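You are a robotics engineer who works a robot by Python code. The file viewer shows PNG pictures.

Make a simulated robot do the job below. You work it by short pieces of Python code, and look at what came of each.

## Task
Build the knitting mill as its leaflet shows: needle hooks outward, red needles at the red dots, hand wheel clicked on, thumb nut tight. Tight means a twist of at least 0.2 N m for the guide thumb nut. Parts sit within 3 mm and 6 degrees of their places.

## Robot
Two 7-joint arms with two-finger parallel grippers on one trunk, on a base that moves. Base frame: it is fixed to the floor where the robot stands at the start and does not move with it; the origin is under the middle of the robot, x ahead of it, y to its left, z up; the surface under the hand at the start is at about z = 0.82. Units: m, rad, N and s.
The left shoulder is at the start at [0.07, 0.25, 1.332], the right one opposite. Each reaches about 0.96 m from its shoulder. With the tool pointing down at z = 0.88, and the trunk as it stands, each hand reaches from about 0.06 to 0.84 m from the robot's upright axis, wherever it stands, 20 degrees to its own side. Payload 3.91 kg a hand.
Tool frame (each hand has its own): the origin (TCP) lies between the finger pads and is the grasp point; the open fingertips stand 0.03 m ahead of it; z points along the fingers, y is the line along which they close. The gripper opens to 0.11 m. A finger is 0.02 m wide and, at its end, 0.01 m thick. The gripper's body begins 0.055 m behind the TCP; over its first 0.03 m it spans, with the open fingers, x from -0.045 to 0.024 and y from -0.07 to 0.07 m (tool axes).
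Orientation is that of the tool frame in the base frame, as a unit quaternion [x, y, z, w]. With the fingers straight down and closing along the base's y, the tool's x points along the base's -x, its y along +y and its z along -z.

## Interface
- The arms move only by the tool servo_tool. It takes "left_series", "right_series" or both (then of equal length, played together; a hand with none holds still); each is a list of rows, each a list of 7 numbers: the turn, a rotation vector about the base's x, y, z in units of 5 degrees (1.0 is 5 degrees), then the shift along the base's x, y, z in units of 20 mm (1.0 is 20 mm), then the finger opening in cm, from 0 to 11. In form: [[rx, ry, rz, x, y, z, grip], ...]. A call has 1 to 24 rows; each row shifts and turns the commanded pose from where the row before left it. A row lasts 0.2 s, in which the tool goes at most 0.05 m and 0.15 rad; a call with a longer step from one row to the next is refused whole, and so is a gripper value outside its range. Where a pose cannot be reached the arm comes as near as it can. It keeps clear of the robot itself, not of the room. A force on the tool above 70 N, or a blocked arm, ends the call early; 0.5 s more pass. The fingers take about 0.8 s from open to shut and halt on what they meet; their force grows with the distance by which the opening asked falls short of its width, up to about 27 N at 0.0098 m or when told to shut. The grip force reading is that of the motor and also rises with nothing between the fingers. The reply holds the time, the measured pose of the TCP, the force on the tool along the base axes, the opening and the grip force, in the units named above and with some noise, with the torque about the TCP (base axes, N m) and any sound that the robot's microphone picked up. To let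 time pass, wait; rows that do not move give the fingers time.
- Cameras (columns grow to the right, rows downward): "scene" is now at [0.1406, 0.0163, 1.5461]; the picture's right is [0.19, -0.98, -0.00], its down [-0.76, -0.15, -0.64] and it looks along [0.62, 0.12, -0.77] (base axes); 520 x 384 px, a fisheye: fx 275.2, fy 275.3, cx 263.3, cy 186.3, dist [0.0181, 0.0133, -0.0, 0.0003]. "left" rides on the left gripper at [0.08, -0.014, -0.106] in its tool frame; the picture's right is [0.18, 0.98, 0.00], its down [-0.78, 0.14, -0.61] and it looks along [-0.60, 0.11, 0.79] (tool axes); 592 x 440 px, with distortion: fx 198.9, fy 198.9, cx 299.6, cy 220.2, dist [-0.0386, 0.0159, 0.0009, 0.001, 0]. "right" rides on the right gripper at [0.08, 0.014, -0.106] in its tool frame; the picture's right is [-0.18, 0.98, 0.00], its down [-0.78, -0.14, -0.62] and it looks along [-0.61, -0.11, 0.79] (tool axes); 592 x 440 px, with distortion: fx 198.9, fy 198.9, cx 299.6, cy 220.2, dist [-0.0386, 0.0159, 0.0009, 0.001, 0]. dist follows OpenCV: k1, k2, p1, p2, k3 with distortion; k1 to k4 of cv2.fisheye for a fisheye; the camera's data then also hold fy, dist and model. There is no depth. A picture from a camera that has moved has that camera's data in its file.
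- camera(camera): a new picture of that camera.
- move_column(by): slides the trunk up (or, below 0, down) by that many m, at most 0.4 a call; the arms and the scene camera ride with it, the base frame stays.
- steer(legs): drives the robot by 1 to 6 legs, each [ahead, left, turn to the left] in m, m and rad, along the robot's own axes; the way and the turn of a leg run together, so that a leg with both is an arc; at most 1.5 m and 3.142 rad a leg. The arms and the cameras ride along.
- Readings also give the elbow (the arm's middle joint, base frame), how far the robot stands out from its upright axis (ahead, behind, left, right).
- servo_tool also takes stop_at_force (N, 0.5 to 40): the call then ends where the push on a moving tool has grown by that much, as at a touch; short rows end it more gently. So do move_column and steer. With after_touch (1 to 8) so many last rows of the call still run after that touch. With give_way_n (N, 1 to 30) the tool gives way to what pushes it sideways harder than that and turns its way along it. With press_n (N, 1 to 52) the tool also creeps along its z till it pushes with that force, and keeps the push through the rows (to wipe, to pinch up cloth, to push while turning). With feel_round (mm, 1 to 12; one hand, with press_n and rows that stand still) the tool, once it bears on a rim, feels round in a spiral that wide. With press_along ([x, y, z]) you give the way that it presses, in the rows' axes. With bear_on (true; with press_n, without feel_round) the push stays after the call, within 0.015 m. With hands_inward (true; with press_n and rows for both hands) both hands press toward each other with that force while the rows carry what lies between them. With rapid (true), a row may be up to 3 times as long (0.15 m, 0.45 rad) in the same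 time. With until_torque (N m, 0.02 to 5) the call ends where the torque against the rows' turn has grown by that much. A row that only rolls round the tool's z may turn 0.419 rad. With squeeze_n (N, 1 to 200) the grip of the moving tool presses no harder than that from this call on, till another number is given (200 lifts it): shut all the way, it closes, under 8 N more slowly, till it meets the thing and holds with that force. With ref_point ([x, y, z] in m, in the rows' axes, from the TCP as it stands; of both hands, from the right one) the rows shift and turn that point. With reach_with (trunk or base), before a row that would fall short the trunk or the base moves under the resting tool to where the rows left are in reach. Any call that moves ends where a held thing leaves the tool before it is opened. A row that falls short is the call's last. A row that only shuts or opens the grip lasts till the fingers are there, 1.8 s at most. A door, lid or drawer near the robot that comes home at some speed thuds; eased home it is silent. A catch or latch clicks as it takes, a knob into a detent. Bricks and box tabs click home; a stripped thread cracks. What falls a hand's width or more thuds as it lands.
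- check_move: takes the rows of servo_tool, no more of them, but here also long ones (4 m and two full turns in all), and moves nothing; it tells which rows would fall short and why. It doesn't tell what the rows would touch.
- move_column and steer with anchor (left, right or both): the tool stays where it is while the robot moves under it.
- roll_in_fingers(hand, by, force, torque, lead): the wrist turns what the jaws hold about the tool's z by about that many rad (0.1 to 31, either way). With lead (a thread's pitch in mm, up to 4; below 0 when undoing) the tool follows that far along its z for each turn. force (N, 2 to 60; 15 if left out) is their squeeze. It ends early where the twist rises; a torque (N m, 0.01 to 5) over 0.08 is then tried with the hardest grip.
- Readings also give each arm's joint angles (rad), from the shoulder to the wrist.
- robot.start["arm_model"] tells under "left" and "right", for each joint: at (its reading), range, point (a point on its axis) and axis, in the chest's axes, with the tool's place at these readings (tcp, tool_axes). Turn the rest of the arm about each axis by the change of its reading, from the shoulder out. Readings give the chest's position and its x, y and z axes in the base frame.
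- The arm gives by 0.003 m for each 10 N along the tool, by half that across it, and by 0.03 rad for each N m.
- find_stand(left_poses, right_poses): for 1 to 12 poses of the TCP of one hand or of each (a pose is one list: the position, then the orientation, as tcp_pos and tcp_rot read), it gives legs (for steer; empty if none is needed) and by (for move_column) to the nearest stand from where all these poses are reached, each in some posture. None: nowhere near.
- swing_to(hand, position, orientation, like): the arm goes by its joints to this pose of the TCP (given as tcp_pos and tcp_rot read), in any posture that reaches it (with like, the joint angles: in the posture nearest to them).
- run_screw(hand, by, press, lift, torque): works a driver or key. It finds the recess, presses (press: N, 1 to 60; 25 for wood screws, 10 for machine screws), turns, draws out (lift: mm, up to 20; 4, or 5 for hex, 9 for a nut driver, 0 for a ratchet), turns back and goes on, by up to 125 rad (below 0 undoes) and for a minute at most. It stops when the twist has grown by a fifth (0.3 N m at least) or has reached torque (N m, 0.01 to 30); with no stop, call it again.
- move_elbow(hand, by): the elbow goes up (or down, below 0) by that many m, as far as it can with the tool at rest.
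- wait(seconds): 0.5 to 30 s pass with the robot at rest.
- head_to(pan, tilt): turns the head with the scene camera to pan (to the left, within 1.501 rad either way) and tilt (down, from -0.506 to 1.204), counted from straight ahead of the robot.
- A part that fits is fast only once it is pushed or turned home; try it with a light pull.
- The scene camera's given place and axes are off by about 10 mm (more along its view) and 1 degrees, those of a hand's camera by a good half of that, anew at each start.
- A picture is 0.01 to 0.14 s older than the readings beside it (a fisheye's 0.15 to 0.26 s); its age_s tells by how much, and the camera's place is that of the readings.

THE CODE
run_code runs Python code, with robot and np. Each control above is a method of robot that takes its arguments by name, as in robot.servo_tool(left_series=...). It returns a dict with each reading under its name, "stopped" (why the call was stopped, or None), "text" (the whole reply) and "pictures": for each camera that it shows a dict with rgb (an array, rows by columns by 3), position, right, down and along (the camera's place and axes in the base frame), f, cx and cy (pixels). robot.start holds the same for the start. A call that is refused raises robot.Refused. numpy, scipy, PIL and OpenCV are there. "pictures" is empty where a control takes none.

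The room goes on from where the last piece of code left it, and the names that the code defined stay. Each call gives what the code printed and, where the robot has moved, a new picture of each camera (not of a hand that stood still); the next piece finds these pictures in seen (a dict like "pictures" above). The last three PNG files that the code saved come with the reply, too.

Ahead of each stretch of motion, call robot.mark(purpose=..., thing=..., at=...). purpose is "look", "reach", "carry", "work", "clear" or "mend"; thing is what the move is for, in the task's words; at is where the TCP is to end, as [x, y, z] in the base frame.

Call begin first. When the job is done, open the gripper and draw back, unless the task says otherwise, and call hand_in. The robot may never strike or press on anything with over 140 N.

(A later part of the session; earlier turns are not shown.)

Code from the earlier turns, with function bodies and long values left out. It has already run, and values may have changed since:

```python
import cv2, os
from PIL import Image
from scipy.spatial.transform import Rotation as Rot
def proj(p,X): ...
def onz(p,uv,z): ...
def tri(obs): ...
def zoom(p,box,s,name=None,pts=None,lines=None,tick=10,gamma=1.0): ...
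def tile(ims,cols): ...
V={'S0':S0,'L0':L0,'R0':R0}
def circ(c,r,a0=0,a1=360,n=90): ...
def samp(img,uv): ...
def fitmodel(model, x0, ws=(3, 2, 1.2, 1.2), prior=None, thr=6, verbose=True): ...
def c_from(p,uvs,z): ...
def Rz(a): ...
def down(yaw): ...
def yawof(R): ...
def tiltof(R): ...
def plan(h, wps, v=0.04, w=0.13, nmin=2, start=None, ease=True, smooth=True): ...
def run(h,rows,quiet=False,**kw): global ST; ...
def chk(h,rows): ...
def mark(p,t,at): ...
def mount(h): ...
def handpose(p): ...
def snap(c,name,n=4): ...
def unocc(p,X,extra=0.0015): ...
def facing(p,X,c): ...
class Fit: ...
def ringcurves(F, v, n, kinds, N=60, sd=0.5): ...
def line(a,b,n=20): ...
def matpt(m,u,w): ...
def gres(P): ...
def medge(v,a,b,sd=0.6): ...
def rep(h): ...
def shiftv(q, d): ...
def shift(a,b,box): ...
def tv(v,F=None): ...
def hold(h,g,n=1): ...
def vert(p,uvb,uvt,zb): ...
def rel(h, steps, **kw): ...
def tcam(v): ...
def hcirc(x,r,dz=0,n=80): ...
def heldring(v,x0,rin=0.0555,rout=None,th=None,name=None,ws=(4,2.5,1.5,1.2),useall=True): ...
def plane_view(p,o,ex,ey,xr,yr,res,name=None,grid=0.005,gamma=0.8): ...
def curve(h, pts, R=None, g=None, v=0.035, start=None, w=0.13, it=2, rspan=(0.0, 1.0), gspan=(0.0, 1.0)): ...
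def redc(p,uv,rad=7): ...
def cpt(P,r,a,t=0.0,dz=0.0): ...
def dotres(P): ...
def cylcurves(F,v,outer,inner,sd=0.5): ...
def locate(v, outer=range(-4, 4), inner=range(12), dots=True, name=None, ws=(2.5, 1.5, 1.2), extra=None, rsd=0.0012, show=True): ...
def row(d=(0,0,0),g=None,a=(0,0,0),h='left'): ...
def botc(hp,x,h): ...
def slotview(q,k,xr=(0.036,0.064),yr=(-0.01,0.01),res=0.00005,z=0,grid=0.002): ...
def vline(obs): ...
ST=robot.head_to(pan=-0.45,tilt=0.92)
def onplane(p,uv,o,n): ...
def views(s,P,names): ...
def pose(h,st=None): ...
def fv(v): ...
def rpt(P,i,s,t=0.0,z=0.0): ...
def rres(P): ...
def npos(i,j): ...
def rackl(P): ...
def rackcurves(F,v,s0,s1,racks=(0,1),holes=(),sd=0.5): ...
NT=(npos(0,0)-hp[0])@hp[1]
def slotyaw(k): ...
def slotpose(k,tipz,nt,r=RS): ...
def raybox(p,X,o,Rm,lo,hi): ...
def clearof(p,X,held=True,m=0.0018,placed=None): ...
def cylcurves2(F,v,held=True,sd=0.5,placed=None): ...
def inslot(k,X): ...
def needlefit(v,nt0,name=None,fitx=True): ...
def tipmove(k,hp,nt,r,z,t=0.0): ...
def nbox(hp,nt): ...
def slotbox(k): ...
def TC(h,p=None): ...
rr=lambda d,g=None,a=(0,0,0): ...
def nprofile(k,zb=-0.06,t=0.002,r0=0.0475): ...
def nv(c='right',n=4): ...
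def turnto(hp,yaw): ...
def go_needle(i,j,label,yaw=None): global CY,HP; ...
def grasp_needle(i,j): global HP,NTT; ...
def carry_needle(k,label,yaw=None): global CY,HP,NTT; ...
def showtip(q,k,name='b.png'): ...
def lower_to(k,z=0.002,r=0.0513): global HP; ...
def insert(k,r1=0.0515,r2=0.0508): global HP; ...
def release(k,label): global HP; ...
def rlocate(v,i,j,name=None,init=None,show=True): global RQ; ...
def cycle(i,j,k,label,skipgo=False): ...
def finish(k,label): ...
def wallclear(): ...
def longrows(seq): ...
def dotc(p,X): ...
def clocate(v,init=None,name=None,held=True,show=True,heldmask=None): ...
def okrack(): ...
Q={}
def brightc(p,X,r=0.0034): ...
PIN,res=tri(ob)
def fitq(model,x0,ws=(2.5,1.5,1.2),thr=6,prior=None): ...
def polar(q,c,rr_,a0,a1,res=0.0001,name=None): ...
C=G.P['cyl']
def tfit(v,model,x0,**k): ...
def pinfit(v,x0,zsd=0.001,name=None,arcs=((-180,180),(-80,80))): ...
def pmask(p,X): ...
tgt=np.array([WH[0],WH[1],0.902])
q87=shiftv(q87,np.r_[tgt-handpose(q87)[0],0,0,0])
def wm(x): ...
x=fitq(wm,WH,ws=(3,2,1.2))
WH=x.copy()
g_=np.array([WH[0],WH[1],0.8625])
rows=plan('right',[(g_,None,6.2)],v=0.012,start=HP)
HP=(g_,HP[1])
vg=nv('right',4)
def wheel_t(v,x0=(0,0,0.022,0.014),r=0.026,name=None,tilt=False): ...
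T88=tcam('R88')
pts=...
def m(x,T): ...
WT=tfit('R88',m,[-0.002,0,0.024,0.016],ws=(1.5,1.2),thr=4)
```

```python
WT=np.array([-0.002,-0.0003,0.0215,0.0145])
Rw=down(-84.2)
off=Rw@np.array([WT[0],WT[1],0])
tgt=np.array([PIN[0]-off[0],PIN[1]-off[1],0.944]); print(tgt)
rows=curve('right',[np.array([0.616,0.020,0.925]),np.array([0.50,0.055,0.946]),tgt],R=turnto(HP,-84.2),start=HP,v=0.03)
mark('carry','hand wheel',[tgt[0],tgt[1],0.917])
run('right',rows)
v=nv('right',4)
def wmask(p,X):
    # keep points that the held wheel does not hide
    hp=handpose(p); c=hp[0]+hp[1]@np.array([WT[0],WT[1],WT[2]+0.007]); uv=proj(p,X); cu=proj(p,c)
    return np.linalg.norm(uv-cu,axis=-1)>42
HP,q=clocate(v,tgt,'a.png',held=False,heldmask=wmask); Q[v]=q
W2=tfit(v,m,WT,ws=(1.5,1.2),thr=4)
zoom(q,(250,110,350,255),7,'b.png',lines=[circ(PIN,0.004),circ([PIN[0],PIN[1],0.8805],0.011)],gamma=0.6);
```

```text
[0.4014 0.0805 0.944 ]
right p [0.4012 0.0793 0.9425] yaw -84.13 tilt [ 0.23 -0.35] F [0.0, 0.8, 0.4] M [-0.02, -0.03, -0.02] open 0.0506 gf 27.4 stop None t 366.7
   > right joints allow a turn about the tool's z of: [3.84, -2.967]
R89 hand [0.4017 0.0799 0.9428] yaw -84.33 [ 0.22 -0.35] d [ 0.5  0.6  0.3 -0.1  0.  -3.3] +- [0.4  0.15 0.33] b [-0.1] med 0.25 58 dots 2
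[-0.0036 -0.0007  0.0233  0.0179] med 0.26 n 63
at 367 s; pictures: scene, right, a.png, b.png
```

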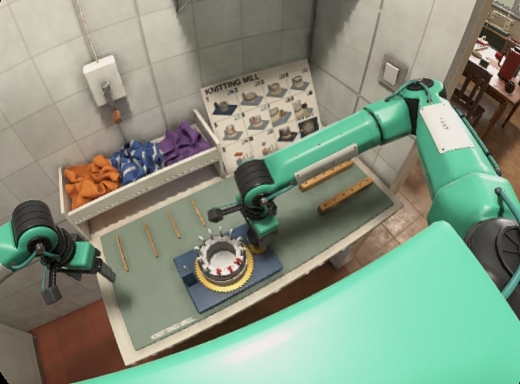

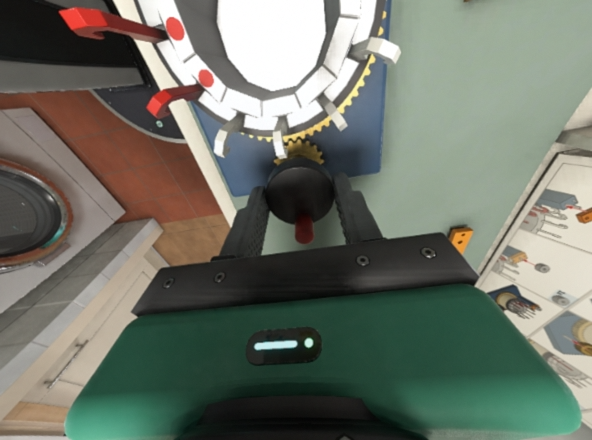

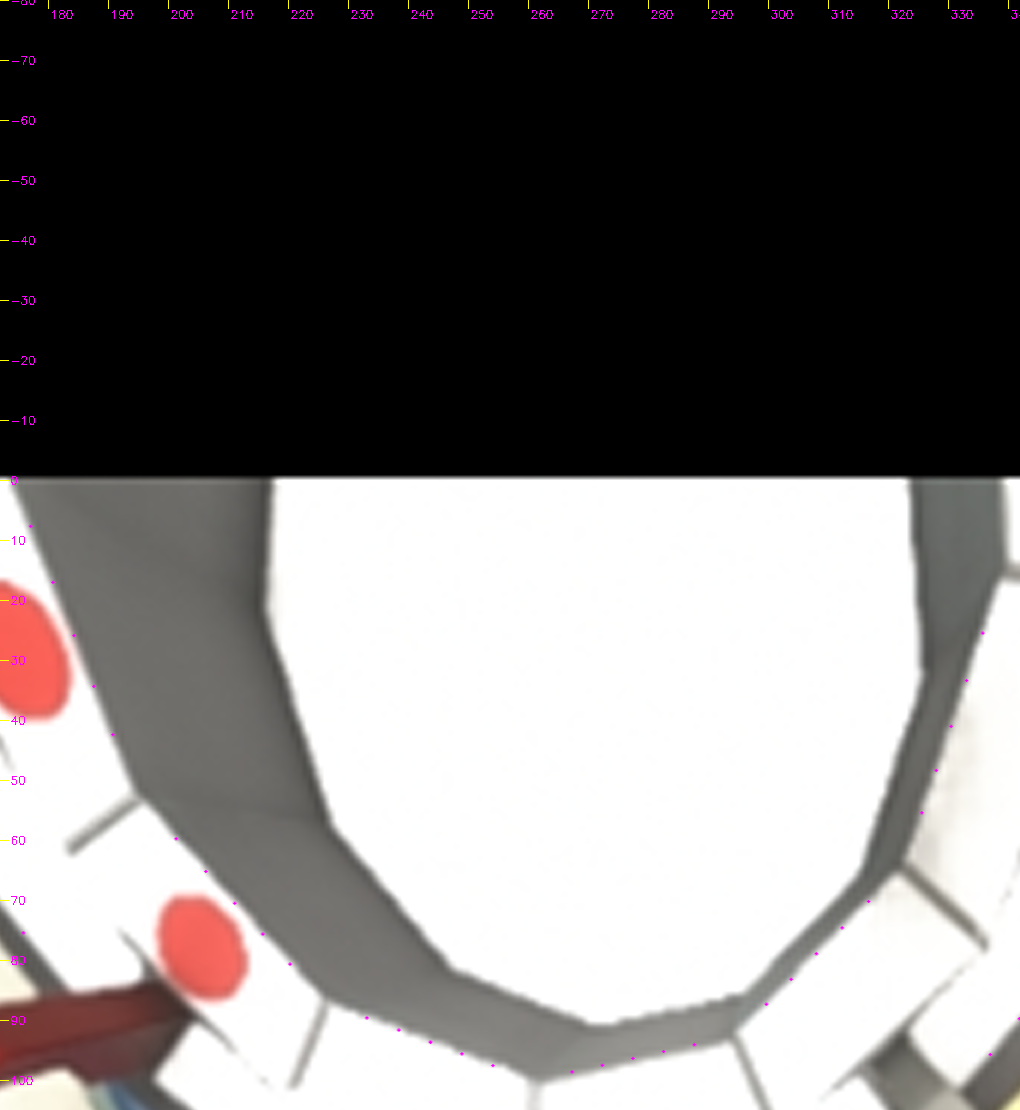

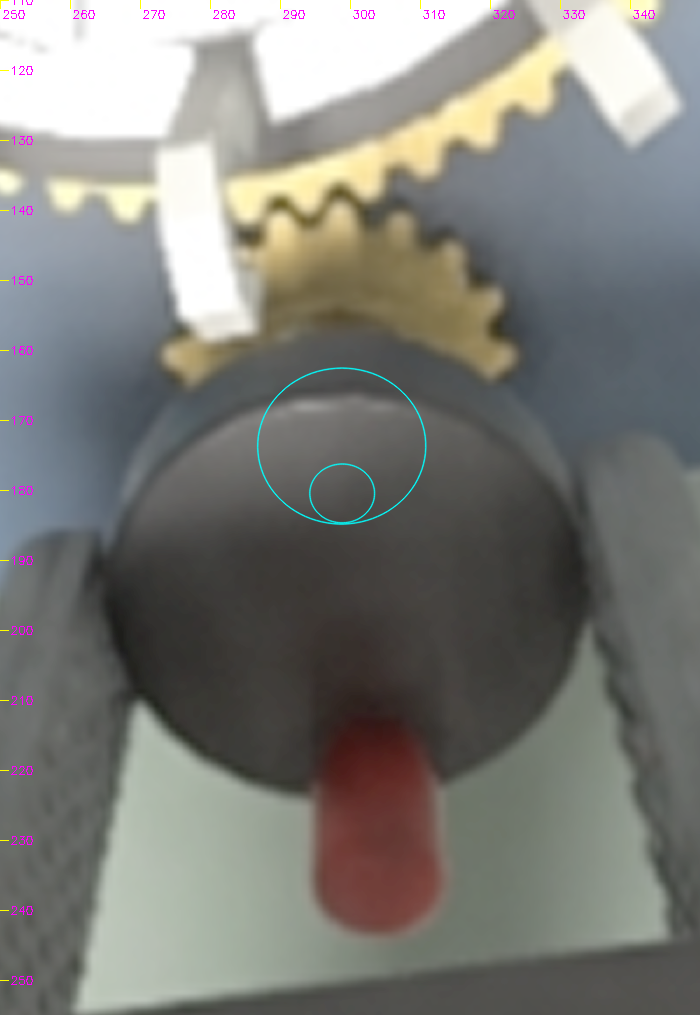

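```python
WT=np.array([-0.0025,-0.0004,0.022,0.0155])
b=HP[0]+HP[1]@np.array([WT[0],WT[1],WT[2]+WT[3]]); print('bottom centre',b,'err',PIN-b)
d=PIN-b
rows=[rr((d[0],d[1],-0.004)),rr((0,0,-0.004))]+[rr((0,0,-0.002))]*10
z0=np.array(ST['right_tcp_pos']) if 'right_tcp_pos' in ST else None
print([k for k in ST.keys()])
mark('work','hand wheel',[tgt[0],tgt[1],0.917])
run('right',rows,stop_at_force=6)
v=nv('right',4)
HP,q=clocate(v,np.array([HP[0][0]+d[0],HP[0][1]+d[1],handpose(fv(v))[0][2]]),None,held=False,heldmask=wmask); Q[v]=q
print('bottom centre',HP[0]+HP[1]@np.array([WT[0],WT[1],WT[2]+WT[3]]))
zoom(q,(250,110,350,255),7,'b.png',lines=[circ(PIN,0.004),circ([PIN[0],PIN[1],0.8805],0.011)],gamma=0.6);
```

```text
bottom centre [0.4018 0.0775 0.9053] err [-0.0004  0.001  -0.0118]
['stopped', 'text', 'clock', 'left_tcp_pos', 'left_tcp_rot', 'left_wrist_force', 'left_moment', 'left_opening', 'left_gripper_force', 'left_joint angles', 'left_elbow', 'right_tcp_pos', 'right_tcp_rot', 'right_wrist_force', 'right_moment', 'right_opening', 'right_gripper_force', 'right_joint angles', 'right_elbow', "right joints allow a turn about the tool's z of", 'trunk travel left (down, up)', 'robot x, y, heading', 'stands out', 'chest position', 'chest axes', 'head pan, tilt', 'pictures']
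right p [0.3994 0.0812 0.9283] yaw -84.11 tilt [ 0.21 -0.27] F [0.3, 0.0, -0.5] M [0.01, 0.02, 0.0] open 0.0506 gf 27.0 stop stopped in row 9 (right hand): the force on the tool changed by as much as was asked; the commanded pose now lies on the row's line, as far along as the tool got t 368.9
   > right joints allow a turn about the tool's z of: [3.84, -2.967]
   > stopped in row 9 (right hand): the force on the tool changed by as much as was asked; the commanded pose now lies on the row's line, as far along as the tool got
R90 hand [0.4016 0.0818 0.9275] yaw -84.23 [ 0.2  -0.26] d [ 2.1  0.6 -0.8 -0.2  0.1 -2.1] +- [0.37 0.13 0.28] b [-0.12] med 0.38 60 dots 2
bottom centre [0.4016 0.0794 0.89  ]
at 369 s; pictures: scene, right, b.png
```

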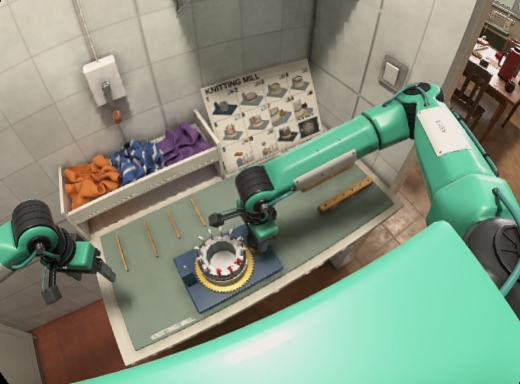

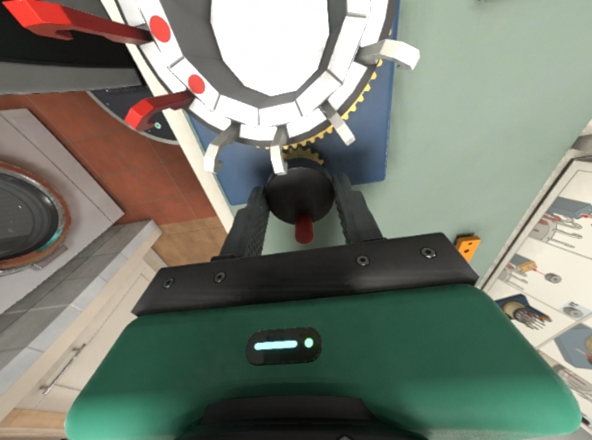

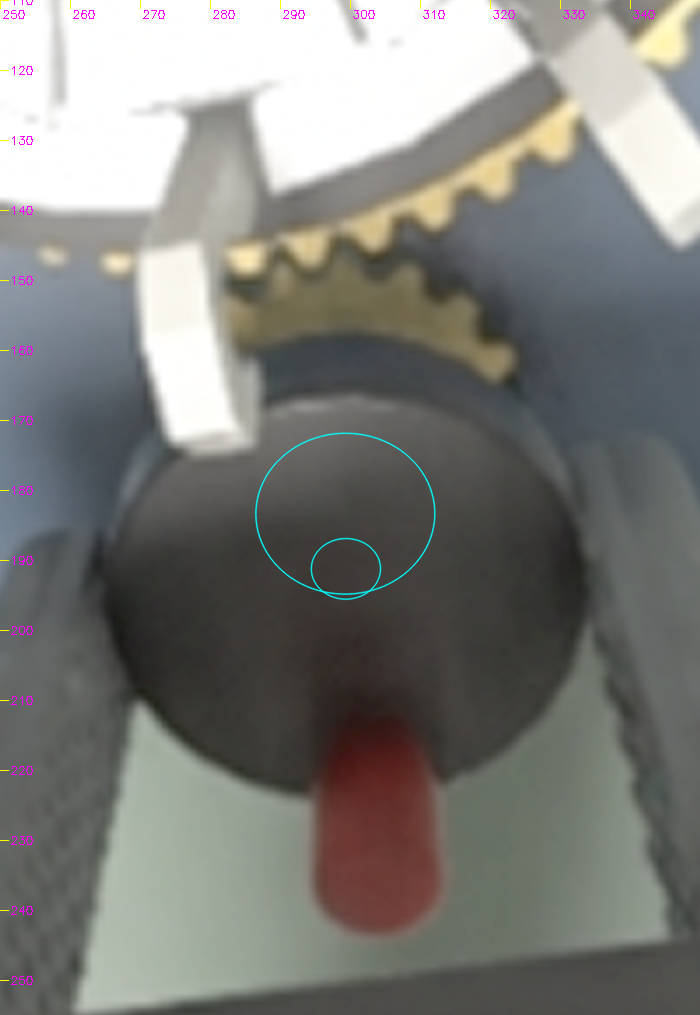

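```python
run('right',[rr((0,0,0),g=0)]*3,press_n=22,feel_round=3)
print(ST['text'][:1500])
v=nv('right',4)
HP,q=clocate(v,np.array([HP[0][0],HP[0][1],handpose(fv(v))[0][2]]),None,held=False,heldmask=wmask); Q[v]=q
print('bottom centre',HP[0]+HP[1]@np.array([WT[0],WT[1],WT[2]+WT[3]]))
zoom(q,(250,110,350,255),7,'b.png',lines=[circ(PIN,0.004),circ([PIN[0],PIN[1],0.8805],0.011)],gamma=0.6);
```

```text
right p [0.3988 0.0784 0.9151] yaw -84.22 tilt [ 0.13 -0.01] F [0.45, -0.16, 8.08] M [-0.01, -0.06, -0.04] open 0.0506 gf 27.1 stop stopped in row 3 (right hand): it sank and bears again, or is held from two sides; the commanded pose is now the measured one t 374.2
   > right joints allow a turn about the tool's z of: [4.014, -2.967]
   > the right tool went since the first touch: [0.0001, -0.0026, -0.0115]
   > heard: snap
   > stopped in row 3 (right hand): it sank and bears again, or is held from two sides; the commanded pose is now the measured one
clock: 374.2
left_tcp_pos: [0.3998, 0.471, 1.04]
left_tcp_rot: [0.174, 0.985, 0.0, 0.001]
left_wrist_force: [0.3, 0.6, 0.6]
left_mean force: [0.15, 0.12, 0.01]
left_moment: [0.0, 0.0, -0.01]
left_opening: 0.0799
left_gripper_force: 0.0
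left_joint angles: [1.115, 0.967, -1.374, 2.258, -1.887, 1.588, -2.227]
left_elbow: [0.2664, 0.8179, 1.2322]
right_tcp_pos: [0.4013, 0.0795, 0.9164]
right_tcp_rot: [0.671, 0.742, 0.002, -0.001]
right_wrist_force: [-0.8, 1.7, 1.9]
right_mean force: [0.45, -0.16, 8.08]
right_moment: [-0.01, -0.06, -0.04]
right_opening: 0.0506
right_gripper_force: 27.1
right_joint angles: [1.314, 0.745, -1.944, 2.075, -2.032, 1.199, -0.22]
right_elbow: [0.3413, -0.2603, 1.2507]
right joints allow a turn about the tool's z of: [4.014, -2.967]
the right tool went since the first touch: [0.0001, -0.0026, -0.0115]
trunk travel left (down, up): [-0.769, 0.171]
robot x, y, heading: [-0.0252, 0.2499, -0.001]
stands out: [0.484, 0.29, 0.642, 0.586]
chest position: [-0.0208, 0.2506, 1.3341]
chest axes: [[1.0, -0.0009, -0.003], [0.0009, 1.0, -0.0004], [0.003, 0.0004, 1.0]]
head pan, tilt: [-0.452, 0.92]
heard: snap
stopped in row 3 (right hand): it sank and bears again, or is held from two sides; the commanded pose is now the measured one
R91 hand [0.4017 0.0795 0.916 ] yaw -84.10 [ 0.12 -0.01] d [ 2.9  1.1  0.9 -0.2 -0.1  2.2] +- [0.4  0.13 0.26] b [-0.14] med 0.27 54 dots 2
bottom centre [0.4015 0.077  0.8785]
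at 374 s; pictures: scene, right, b.png
```

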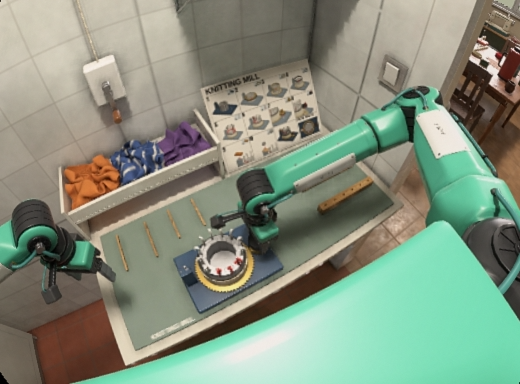

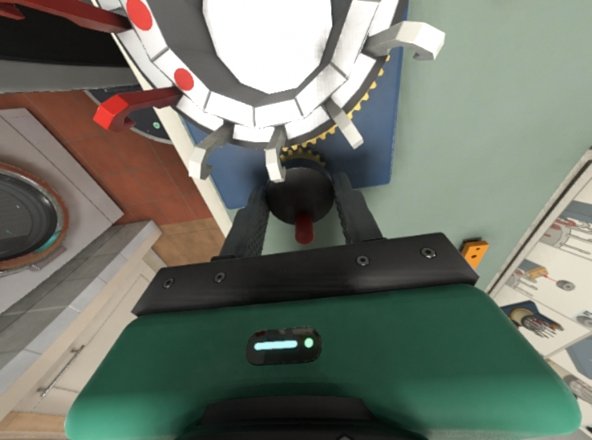

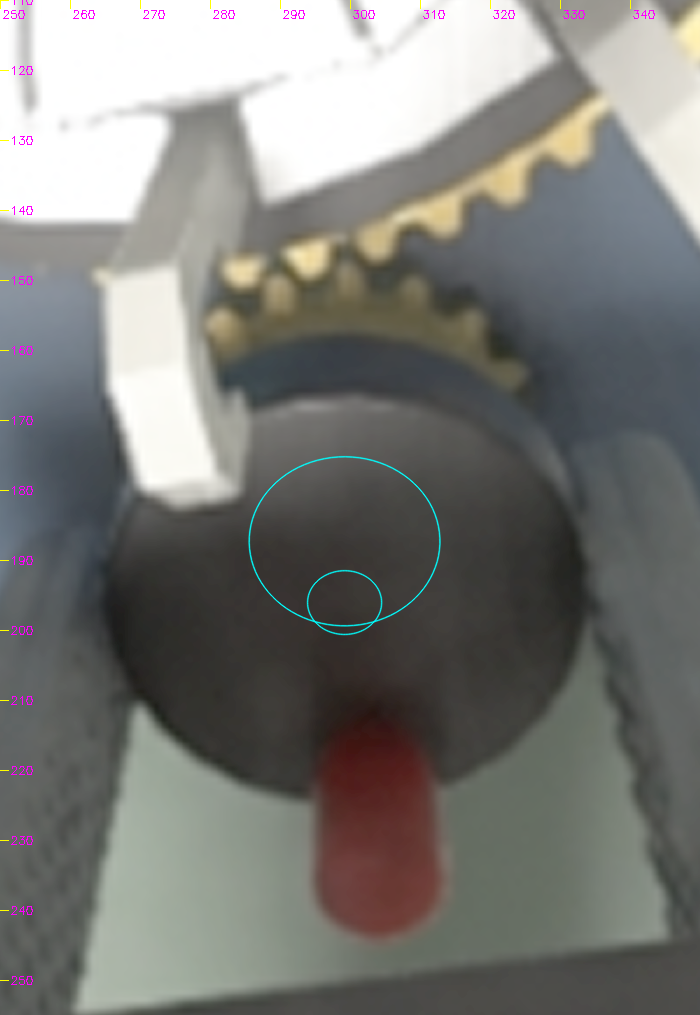

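```python
mark('work','hand wheel',[0.4017,0.0795,0.918])
run('right',[rr((0,0,0.0006),g=0)]*3+[rr((0,0,0),g=0)]*3,stop_at_force=7)
print(ST['right_wrist_force'],ST.get('right_mean force'),ST['right_tcp_pos'])
v=nv('right',4)
HP,q=clocate(v,np.array([HP[0][0],HP[0][1],handpose(fv(v))[0][2]]),None,held=False,heldmask=wmask); Q[v]=q
print(shift(V['R91'],V[v],(290,205,320,246)))
zoom(q,(250,110,350,255),7,'b.png',lines=[circ(PIN,0.004),circ([PIN[0],PIN[1],0.8805],0.011)],gamma=0.6);
```

```text
right p [0.3987 0.0784 0.9151] yaw -84.23 tilt [0.14 0.02] F [-2.71, 0.77, -3.18] M [0.01, -0.04, 0.01] open 0.0506 gf 27.0 stop None t 375.5
   > right joints allow a turn about the tool's z of: [4.014, -2.967]
[-3.2, 0.3, -2.4] [-2.71, 0.77, -3.18] [0.4013, 0.0795, 0.9164]
R92 hand [0.4017 0.0795 0.916 ] yaw -84.10 [0.12 0.01] d [ 3.   1.1  0.9 -0.2 -0.1  2.3] +- [0.4  0.13 0.27] b [-0.13] med 0.31 54 dots 2
[ 0.0272 -0.0121]
at 376 s; pictures: scene, b.png
```

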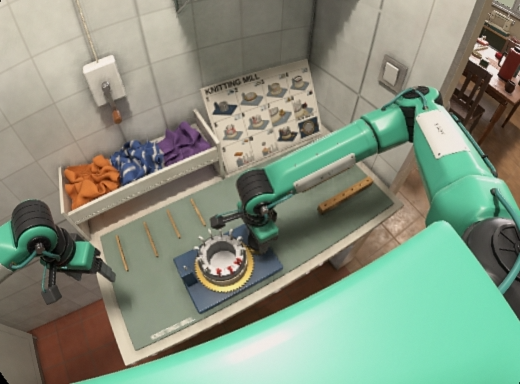

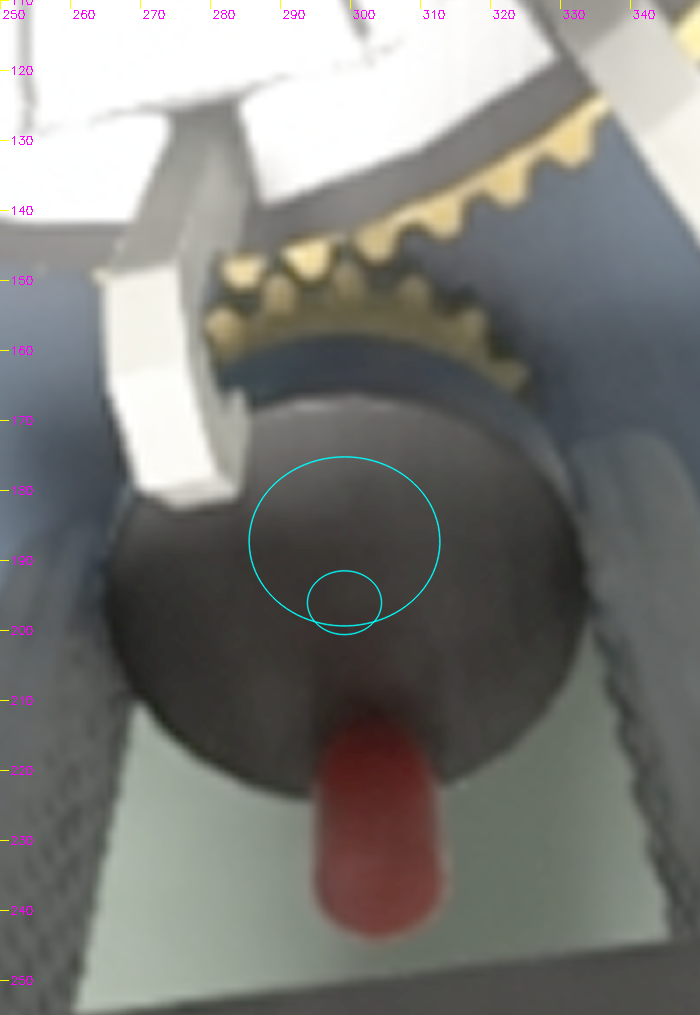

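```python
lst=[]
st0=np.array([0.383,0.274,0.93])
cands=dict(Q)
for v in ('L12','L23','L24','L25','LL81','LL86'):
    cands[v]=fv(v)
ims=[];names=[]
for v,q in cands.items():
    uv=proj(q,st0)
    c=(st0-q['position'])@q['along']
    if c>0 and 10<uv[0]<582 and 10<uv[1]<430 and unocc(q,st0[None],0.0)[0]:
        im=zoom(q,(int(uv[0])-35,int(uv[1])-35,int(uv[0])+35,int(uv[1])+35),5,gamma=0.8)
        cv2.putText(im,v,(250,340),0,0.7,(255,255,0),2); ims.append(im); names.append(v); print(v,np.round(uv),np.round(np.linalg.norm(st0-q['position']),3))
Image.fromarray(tile(ims[:12],4)).save('a.png')
if len(ims)>12: Image.fromarray(tile(ims[12:],4)).save('b.png')
```

```text
R29 [405.  87.] 0.202
R41 [383. 148.] 0.207
R47 [346. 186.] 0.213
R65 [218. 176.] 0.217
R71 [183. 128.] 0.214
R77 [167.  60.] 0.207
R40 [407. 171.] 0.167
R76 [120.  59.] 0.166
R70 [149. 145.] 0.174
R28 [440.  94.] 0.159
L11 [403. 197.] 0.193
L17 [404. 191.] 0.193
L22 [403. 196.] 0.194
L16 [419. 217.] 0.171
L21 [421. 218.] 0.171
L20 [411. 211.] 0.18
L12 [ 84. 236.] 0.15
L23 [127. 176.] 0.303
L24 [128. 177.] 0.303
L25 [128. 177.] 0.303
LL81 [127. 177.] 0.304
LL86 [127. 177.] 0.304
at 376 s; pictures: a.png, b.png
```

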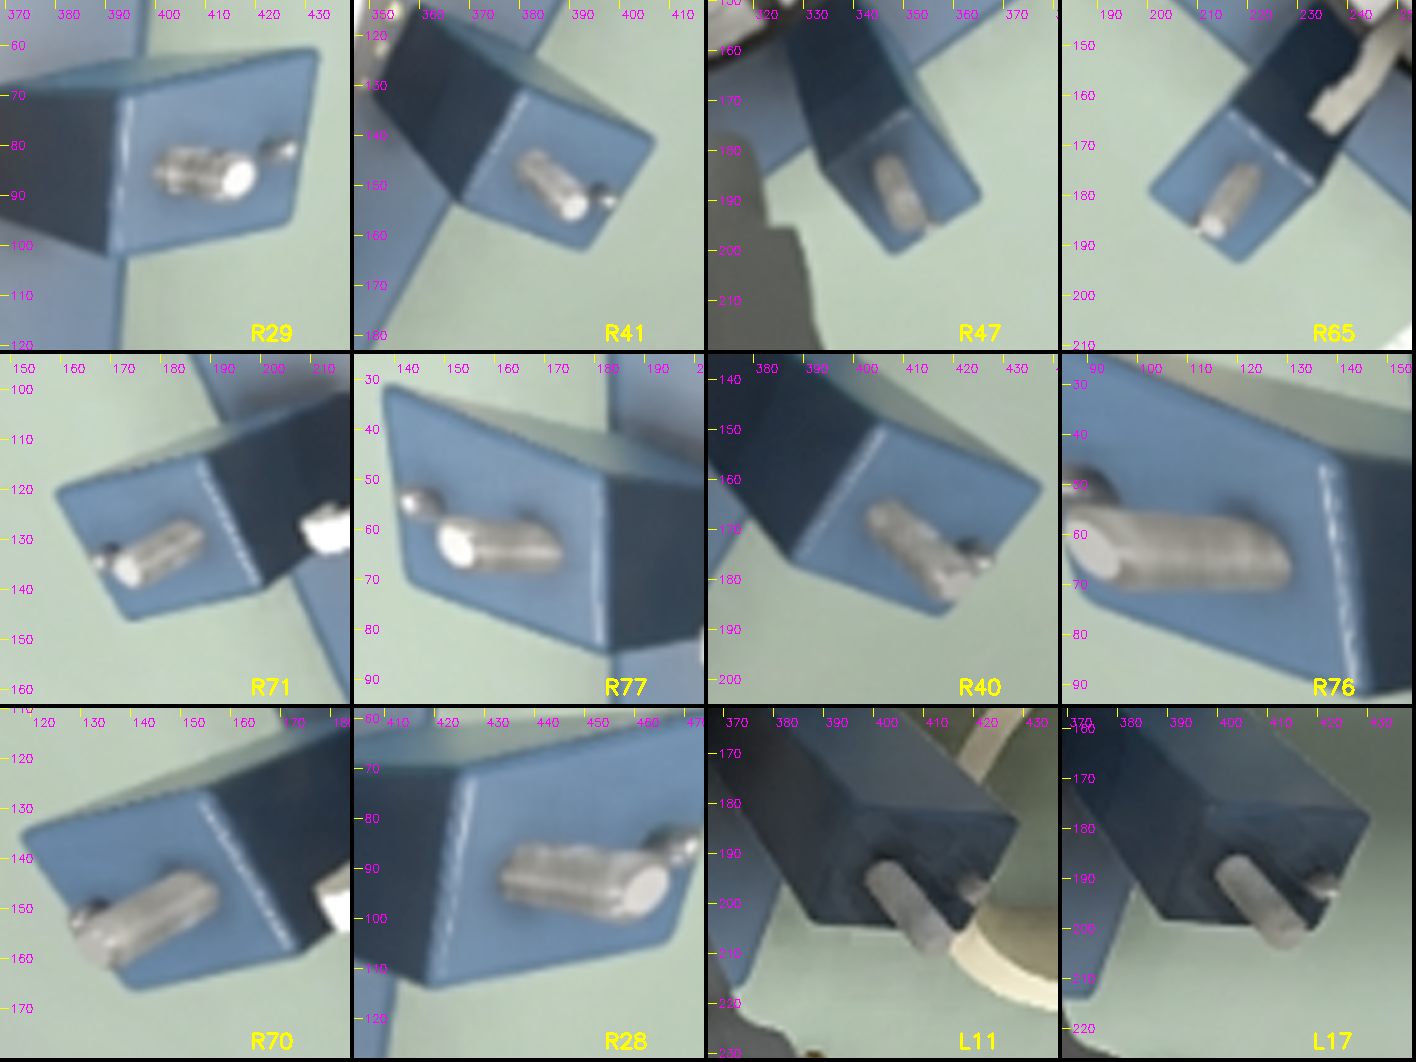

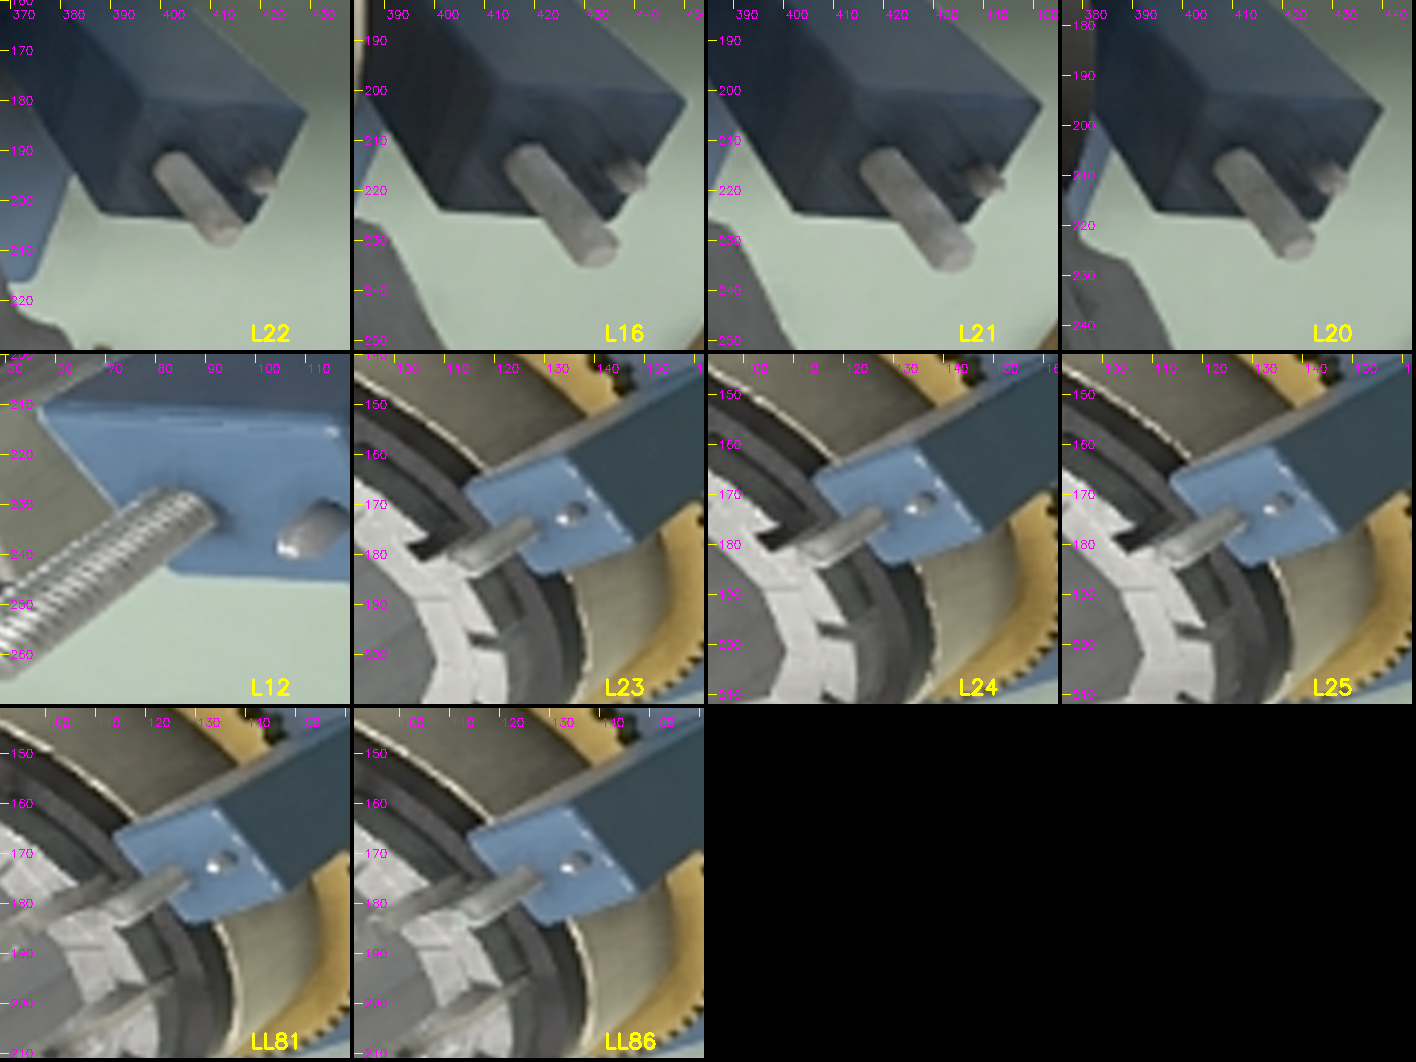

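```python
def t2uv(v,xy):
    uv=proj(cands[v],st0); return np.array([int(uv[0])-35,int(uv[1])-35])+np.array(xy)/5
so={'R29':(238,178),'R41':(218,204),'R47':(200,215),'R65':(151,224),'R71':(127,218),'R77':(102,193),'R40':(247,229),'R76':(34,202),'R70':(99,237),'R28':(291,184),'L11':(224,229),'L17':(224,225),'L22':(223,233),'L16':(244,251)}
STUD,res=tri([(cands[v],t2uv(v,xy)) for v,xy in so.items()]); print(STUD,res)
po={'R29':(289,150),'R41':(256,203),'R71':(100,208),'R77':(56,148),'R40':(279,209),'R28':(334,139),'L22':(270,186),'L16':(286,186)}
LP,res=tri([(cands[v],t2uv(v,xy)) for v,xy in po.items()]); print(LP,res)
# corners: A = (+x,-y side), B=(+x,+y), Cc=(-x,+y), D=(-x,-y)
co={'A':{'R29':(124,92),'R41':(170,90),'R47':(198,108),'R40':(175,70),'R28':(115,64),'R71':(266,235),'R77':(254,298),'R70':(296,244),'R65':(255,187)},
    'B':{'R29':(319,48),'R41':(303,143),'R47':(274,195),'R40':(335,135),'R71':(130,268),'R77':(53,227),'R70':(136,283),'R65':(175,264)},
    'C':{'R29':(291,221),'R41':(232,251),'R47':(184,256),'R40':(235,263),'R28':(312,236),'R71':(54,137),'R77':(28,29),'R70':(20,127),'R65':(85,189)},
    'D':{'R29':(112,257),'R41':(106,201),'R47':(114,168),'R40':(85,209),'R28':(76,280),'R71':(204,103),'R77':(251,122),'R70':(206,84),'R65':(169,110)}}
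CO={}
for k,o in co.items():
    CO[k],res=tri([(cands[v],t2uv(v,xy)) for v,xy in o.items()]); print(k,CO[k],np.abs(res).max())
print('stud rel C',STUD[:2]-C[:2],np.linalg.norm(STUD[:2]-C[:2]),np.degrees(np.arctan2(*(STUD[:2]-C[:2])[::-1])))
print('pin rel stud',LP[:2]-STUD[:2],np.linalg.norm(LP[:2]-STUD[:2]),np.degrees(np.arctan2(*(LP[:2]-STUD[:2])[::-1])))
print('axis pin->stud',np.degrees(np.arctan2(*(STUD[:2]-PIN[:2])[::-1])))
```

```text
[0.3814 0.2732 0.949 ] [array([-0.8, -0.3]), array([ 0.2, -0.1]), array([0.4, 0.8]), array([0.4, 0.5]), array([ 0.7, -0.1]), array([ 0.8, -0.5]), array([-0.3, -0.5]), array([ 0.8, -1.8]), array([-0.5,  0.2]), array([-1.4, -1. ]), array([1., 1.]), array([0.5, 0.3]), array([ 0.6, -0.2]), array([-0. ,  0.2])]
[0.38   0.2882 0.9333] [array([-0.1, -0.2]), array([ 0.1, -0.5]), array([-0.5,  0.1]), array([-0.6, -0.6]), array([-0.5, -0.1]), array([ 0.3, -0.4]), array([-0.3,  0.1]), array([-0.1,  0.2])]
A [0.3716 0.2636 0.9281] 1.2
B [0.3683 0.2917 0.9273] 1.4
C [0.3908 0.2947 0.9265] 0.9
D [0.3933 0.2661 0.9272] 0.7
stud rel C [-0.0095  0.0917] 0.09213993838484688 95.88672343422871
pin rel stud [-0.0014  0.015 ] 0.015107171843214402 95.39998128046112
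axis pin->stud 95.83958664073674
at 376 s; pictures: none, as the robot has not moved
```

```python
g0=np.array([0.6278,-0.0635,0.840])
gc={'R87':q87,'R85':Q['R83'],'R89':Q['R89']}
for v in ('R48','R49','R54','R55','R60','R3','R4','R78','R80','R82','LL86'): gc[v]=fv(v)
ims=[]
for v,q in gc.items():
    uv=proj(q,g0); d=np.linalg.norm(g0-q['position'])
    if 0<uv[0]<592 and 0<uv[1]<440:
        h=45 if d<0.22 else 30
        im=zoom(q,(int(uv[0])-h,int(uv[1])-h,int(uv[0])+h,int(uv[1])+h),360/(2*h),gamma=0.8)
        cv2.putText(im,v,(250,340),0,0.7,(255,255,0),2); ims.append(im); print(v,np.round(uv),round(d,3),h)
Image.fromarray(tile(ims[:12],4)).save('a.png')
```

```text
R87 [313. 237.] 0.232 30
R85 [465. 228.] 0.377 30
R89 [459. 239.] 0.376 30
R48 [395.  38.] 0.255 30
R49 [419.  31.] 0.213 45
R3 [519.   6.] 0.308 30
R78 [168. 228.] 0.273 30
R80 [466. 228.] 0.378 30
R82 [495. 255.] 0.349 30
LL86 [102. 273.] 0.697 30
at 376 s; pictures: a.png
```

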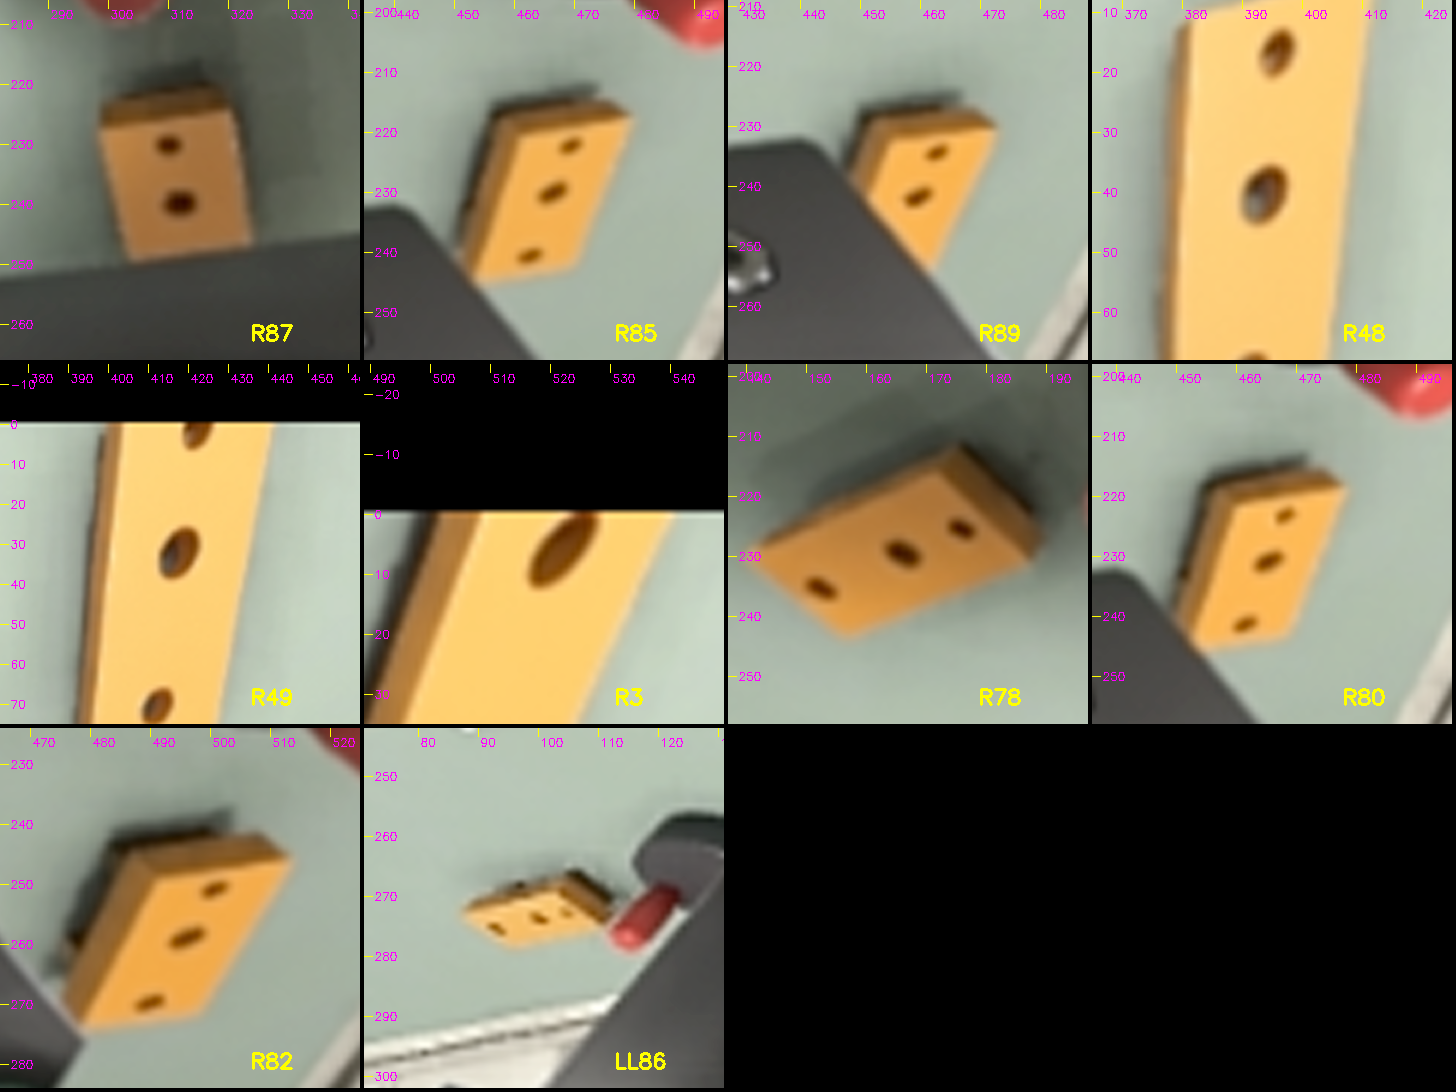

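```python
def darkc(q,uv,r=5):
    u,v=int(round(uv[0])),int(round(uv[1])); P_=q['rgb'][max(v-r,0):v+r+1,u-r:u+r+1,0].astype(float)
    bg=np.percentile(P_,85); w=np.clip((bg-P_)/(bg-P_.min()),0,1); w=np.clip((w-0.25)/0.35,0,1)
    yy,xx=np.mgrid[max(v-r,0):v+r+1,u-r:u+r+1]; return np.array([(w*xx).sum(),(w*yy).sum()])/w.sum()
ho={'small':{'R87':(310.2,230),'R85':(469.5,222.3),'R48':(395.8,16.7),'R78':(175.8,225.5)},
    'mid':{'R87':(312,239.8),'R85':(466.5,230.2),'R48':(393.7,40.5),'R78':(166.2,229.5),'R49':(418,32.2)},
    'eye':{'R85':(462.7,240.7),'R48':(391.7,70.5),'R78':(152.7,235.3),'R49':(412.4,70.3)}}
GH={}
for k,o in ho.items():
    GH[k],res=tri([(gc[v],uv) for v,uv in o.items()]); print(k,GH[k],res)
for v in ('R48','R87','R85'):
    P_={k:onz(gc[v],ho[k][v],0.842) for k in ho if v in ho[k]}
    d=P_['small']-P_['mid']; print(v,P_['mid'],np.linalg.norm(d),np.degrees(np.arctan2(d[1],d[0])), np.linalg.norm(P_['eye']-P_['mid']) if 'eye' in P_ else None)
print(onz(gc['R48'],[(381.5,12),(413,3),(404,77),(378.5,82)],0.842))
print(onz(gc['R87'],[(298.7,227),(320.5,223.7),(298.5,223)],0.842))
for t in (0.006,0.008,0.01): print(t,onz(gc['R87'],[(298.6,222.8)],0.842-t))
```

```text
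small [ 0.6254 -0.0496  0.843 ] [array([ 0. , -0.4]), array([-0.8, -0.2]), array([ 1.5, -0.9]), array([-1. ,  0.2])]
mid [ 0.6267 -0.0645  0.843 ] [array([-0.1, -0.6]), array([-0.8, -0.3]), array([ 1.1, -0.9]), array([-1.2,  0.2]), array([0.7, 0.3])]
eye [ 0.6291 -0.0864  0.8425] [array([-0.8, -0.5]), array([ 0.7, -0.7]), array([-0.9,  0.1]), array([0.9, 0.2])]
R48 [ 0.6261 -0.065   0.842 ] 0.015205124735092525 95.76631017678153 0.022113341130976773
R87 [ 0.6267 -0.0664  0.842 ] 0.015358865179144964 95.12331932286664 None
R85 [ 0.629  -0.0662  0.842 ] 0.015321158996721955 95.04824830727465 0.022059264516008984
[[ 0.612  -0.0461  0.842 ]
 [ 0.6368 -0.0431  0.842 ]
 [ 0.6419 -0.0931  0.842 ]
 [ 0.6175 -0.0954  0.842 ]]
[[ 0.613  -0.0457  0.842 ]
 [ 0.6369 -0.0429  0.842 ]
 [ 0.6132 -0.04    0.842 ]]
0.006 [ 0.6129 -0.0446  0.836 ]
0.008 [ 0.6128 -0.0462  0.834 ]
0.01 [ 0.6126 -0.0479  0.832 ]
at 376 s; pictures: none, as the robot has not moved
```

```python
print(NT if np.size(NT)<40 else np.shape(NT)); print(NTT if not isinstance(NTT,dict) else NTT)
er=np.array([np.cos(np.radians(95.8)),np.sin(np.radians(95.8)),0]); et=np.array([-er[1],er[0],0])
o=np.array([C[0],C[1],0.0])
ims=[]
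for v in ('R65','R71','R77','R70','R76','R64'):
    q=Q[v] if v in Q else fv(v)
    im=plane_view(q,o+[0,0,0.92],er,(0,0,-1),(0.04,0.105),(-0.045,0.01),0.00015)
    cv2.putText(im,v,(330,350),0,0.7,(255,255,0),2); ims.append(im)
Image.fromarray(tile(ims,3)).save('a.png')
```

```text
[-0.001  -0.0006  0.0724]
[-0.0006 -0.0003  0.098 ]
at 376 s; pictures: a.png
```

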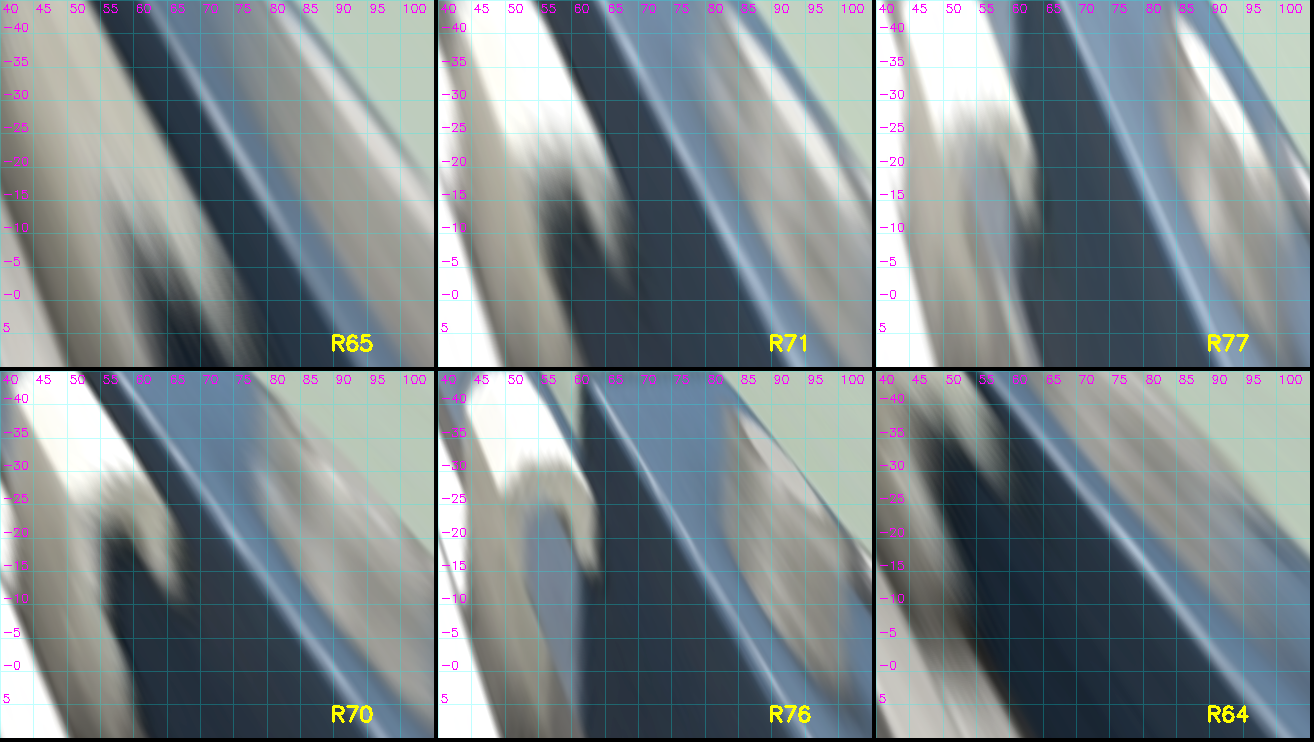

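```python
def RT(r,t,z): return np.array([C[0],C[1],0.0])+r*er+t*et+np.array([0,0,z])
ims=[]
for v in ('R65','R71','R77','R70','R76','LL86'):
    q=Q[v] if v in Q else fv(v)
    uv=proj(q,RT(0.056,0,0.945)); h=30
    L_=[np.array([RT(0.062,t,z) for t in(-0.002,0.002)]) for z in (0.94,0.95)]+[np.array([RT(0.0495,0,z) for z in(0.918,0.955)])]
    im=zoom(q,(int(uv[0])-h,int(uv[1])-h,int(uv[0])+h,int(uv[1])+h),7.5,lines=L_,gamma=1.2)
    cv2.putText(im,v,(330,430),0,0.7,(255,255,0),2); ims.append(im)
Image.fromarray(tile(ims,3)).save('a.png')
# needle seen side-on in the present view (slots 7, 11 ...)
zoom(Q['R92'],(0,0,460,200),3,'b.png',gamma=1.2);
```

```text
at 376 s; pictures: a.png, b.png
```

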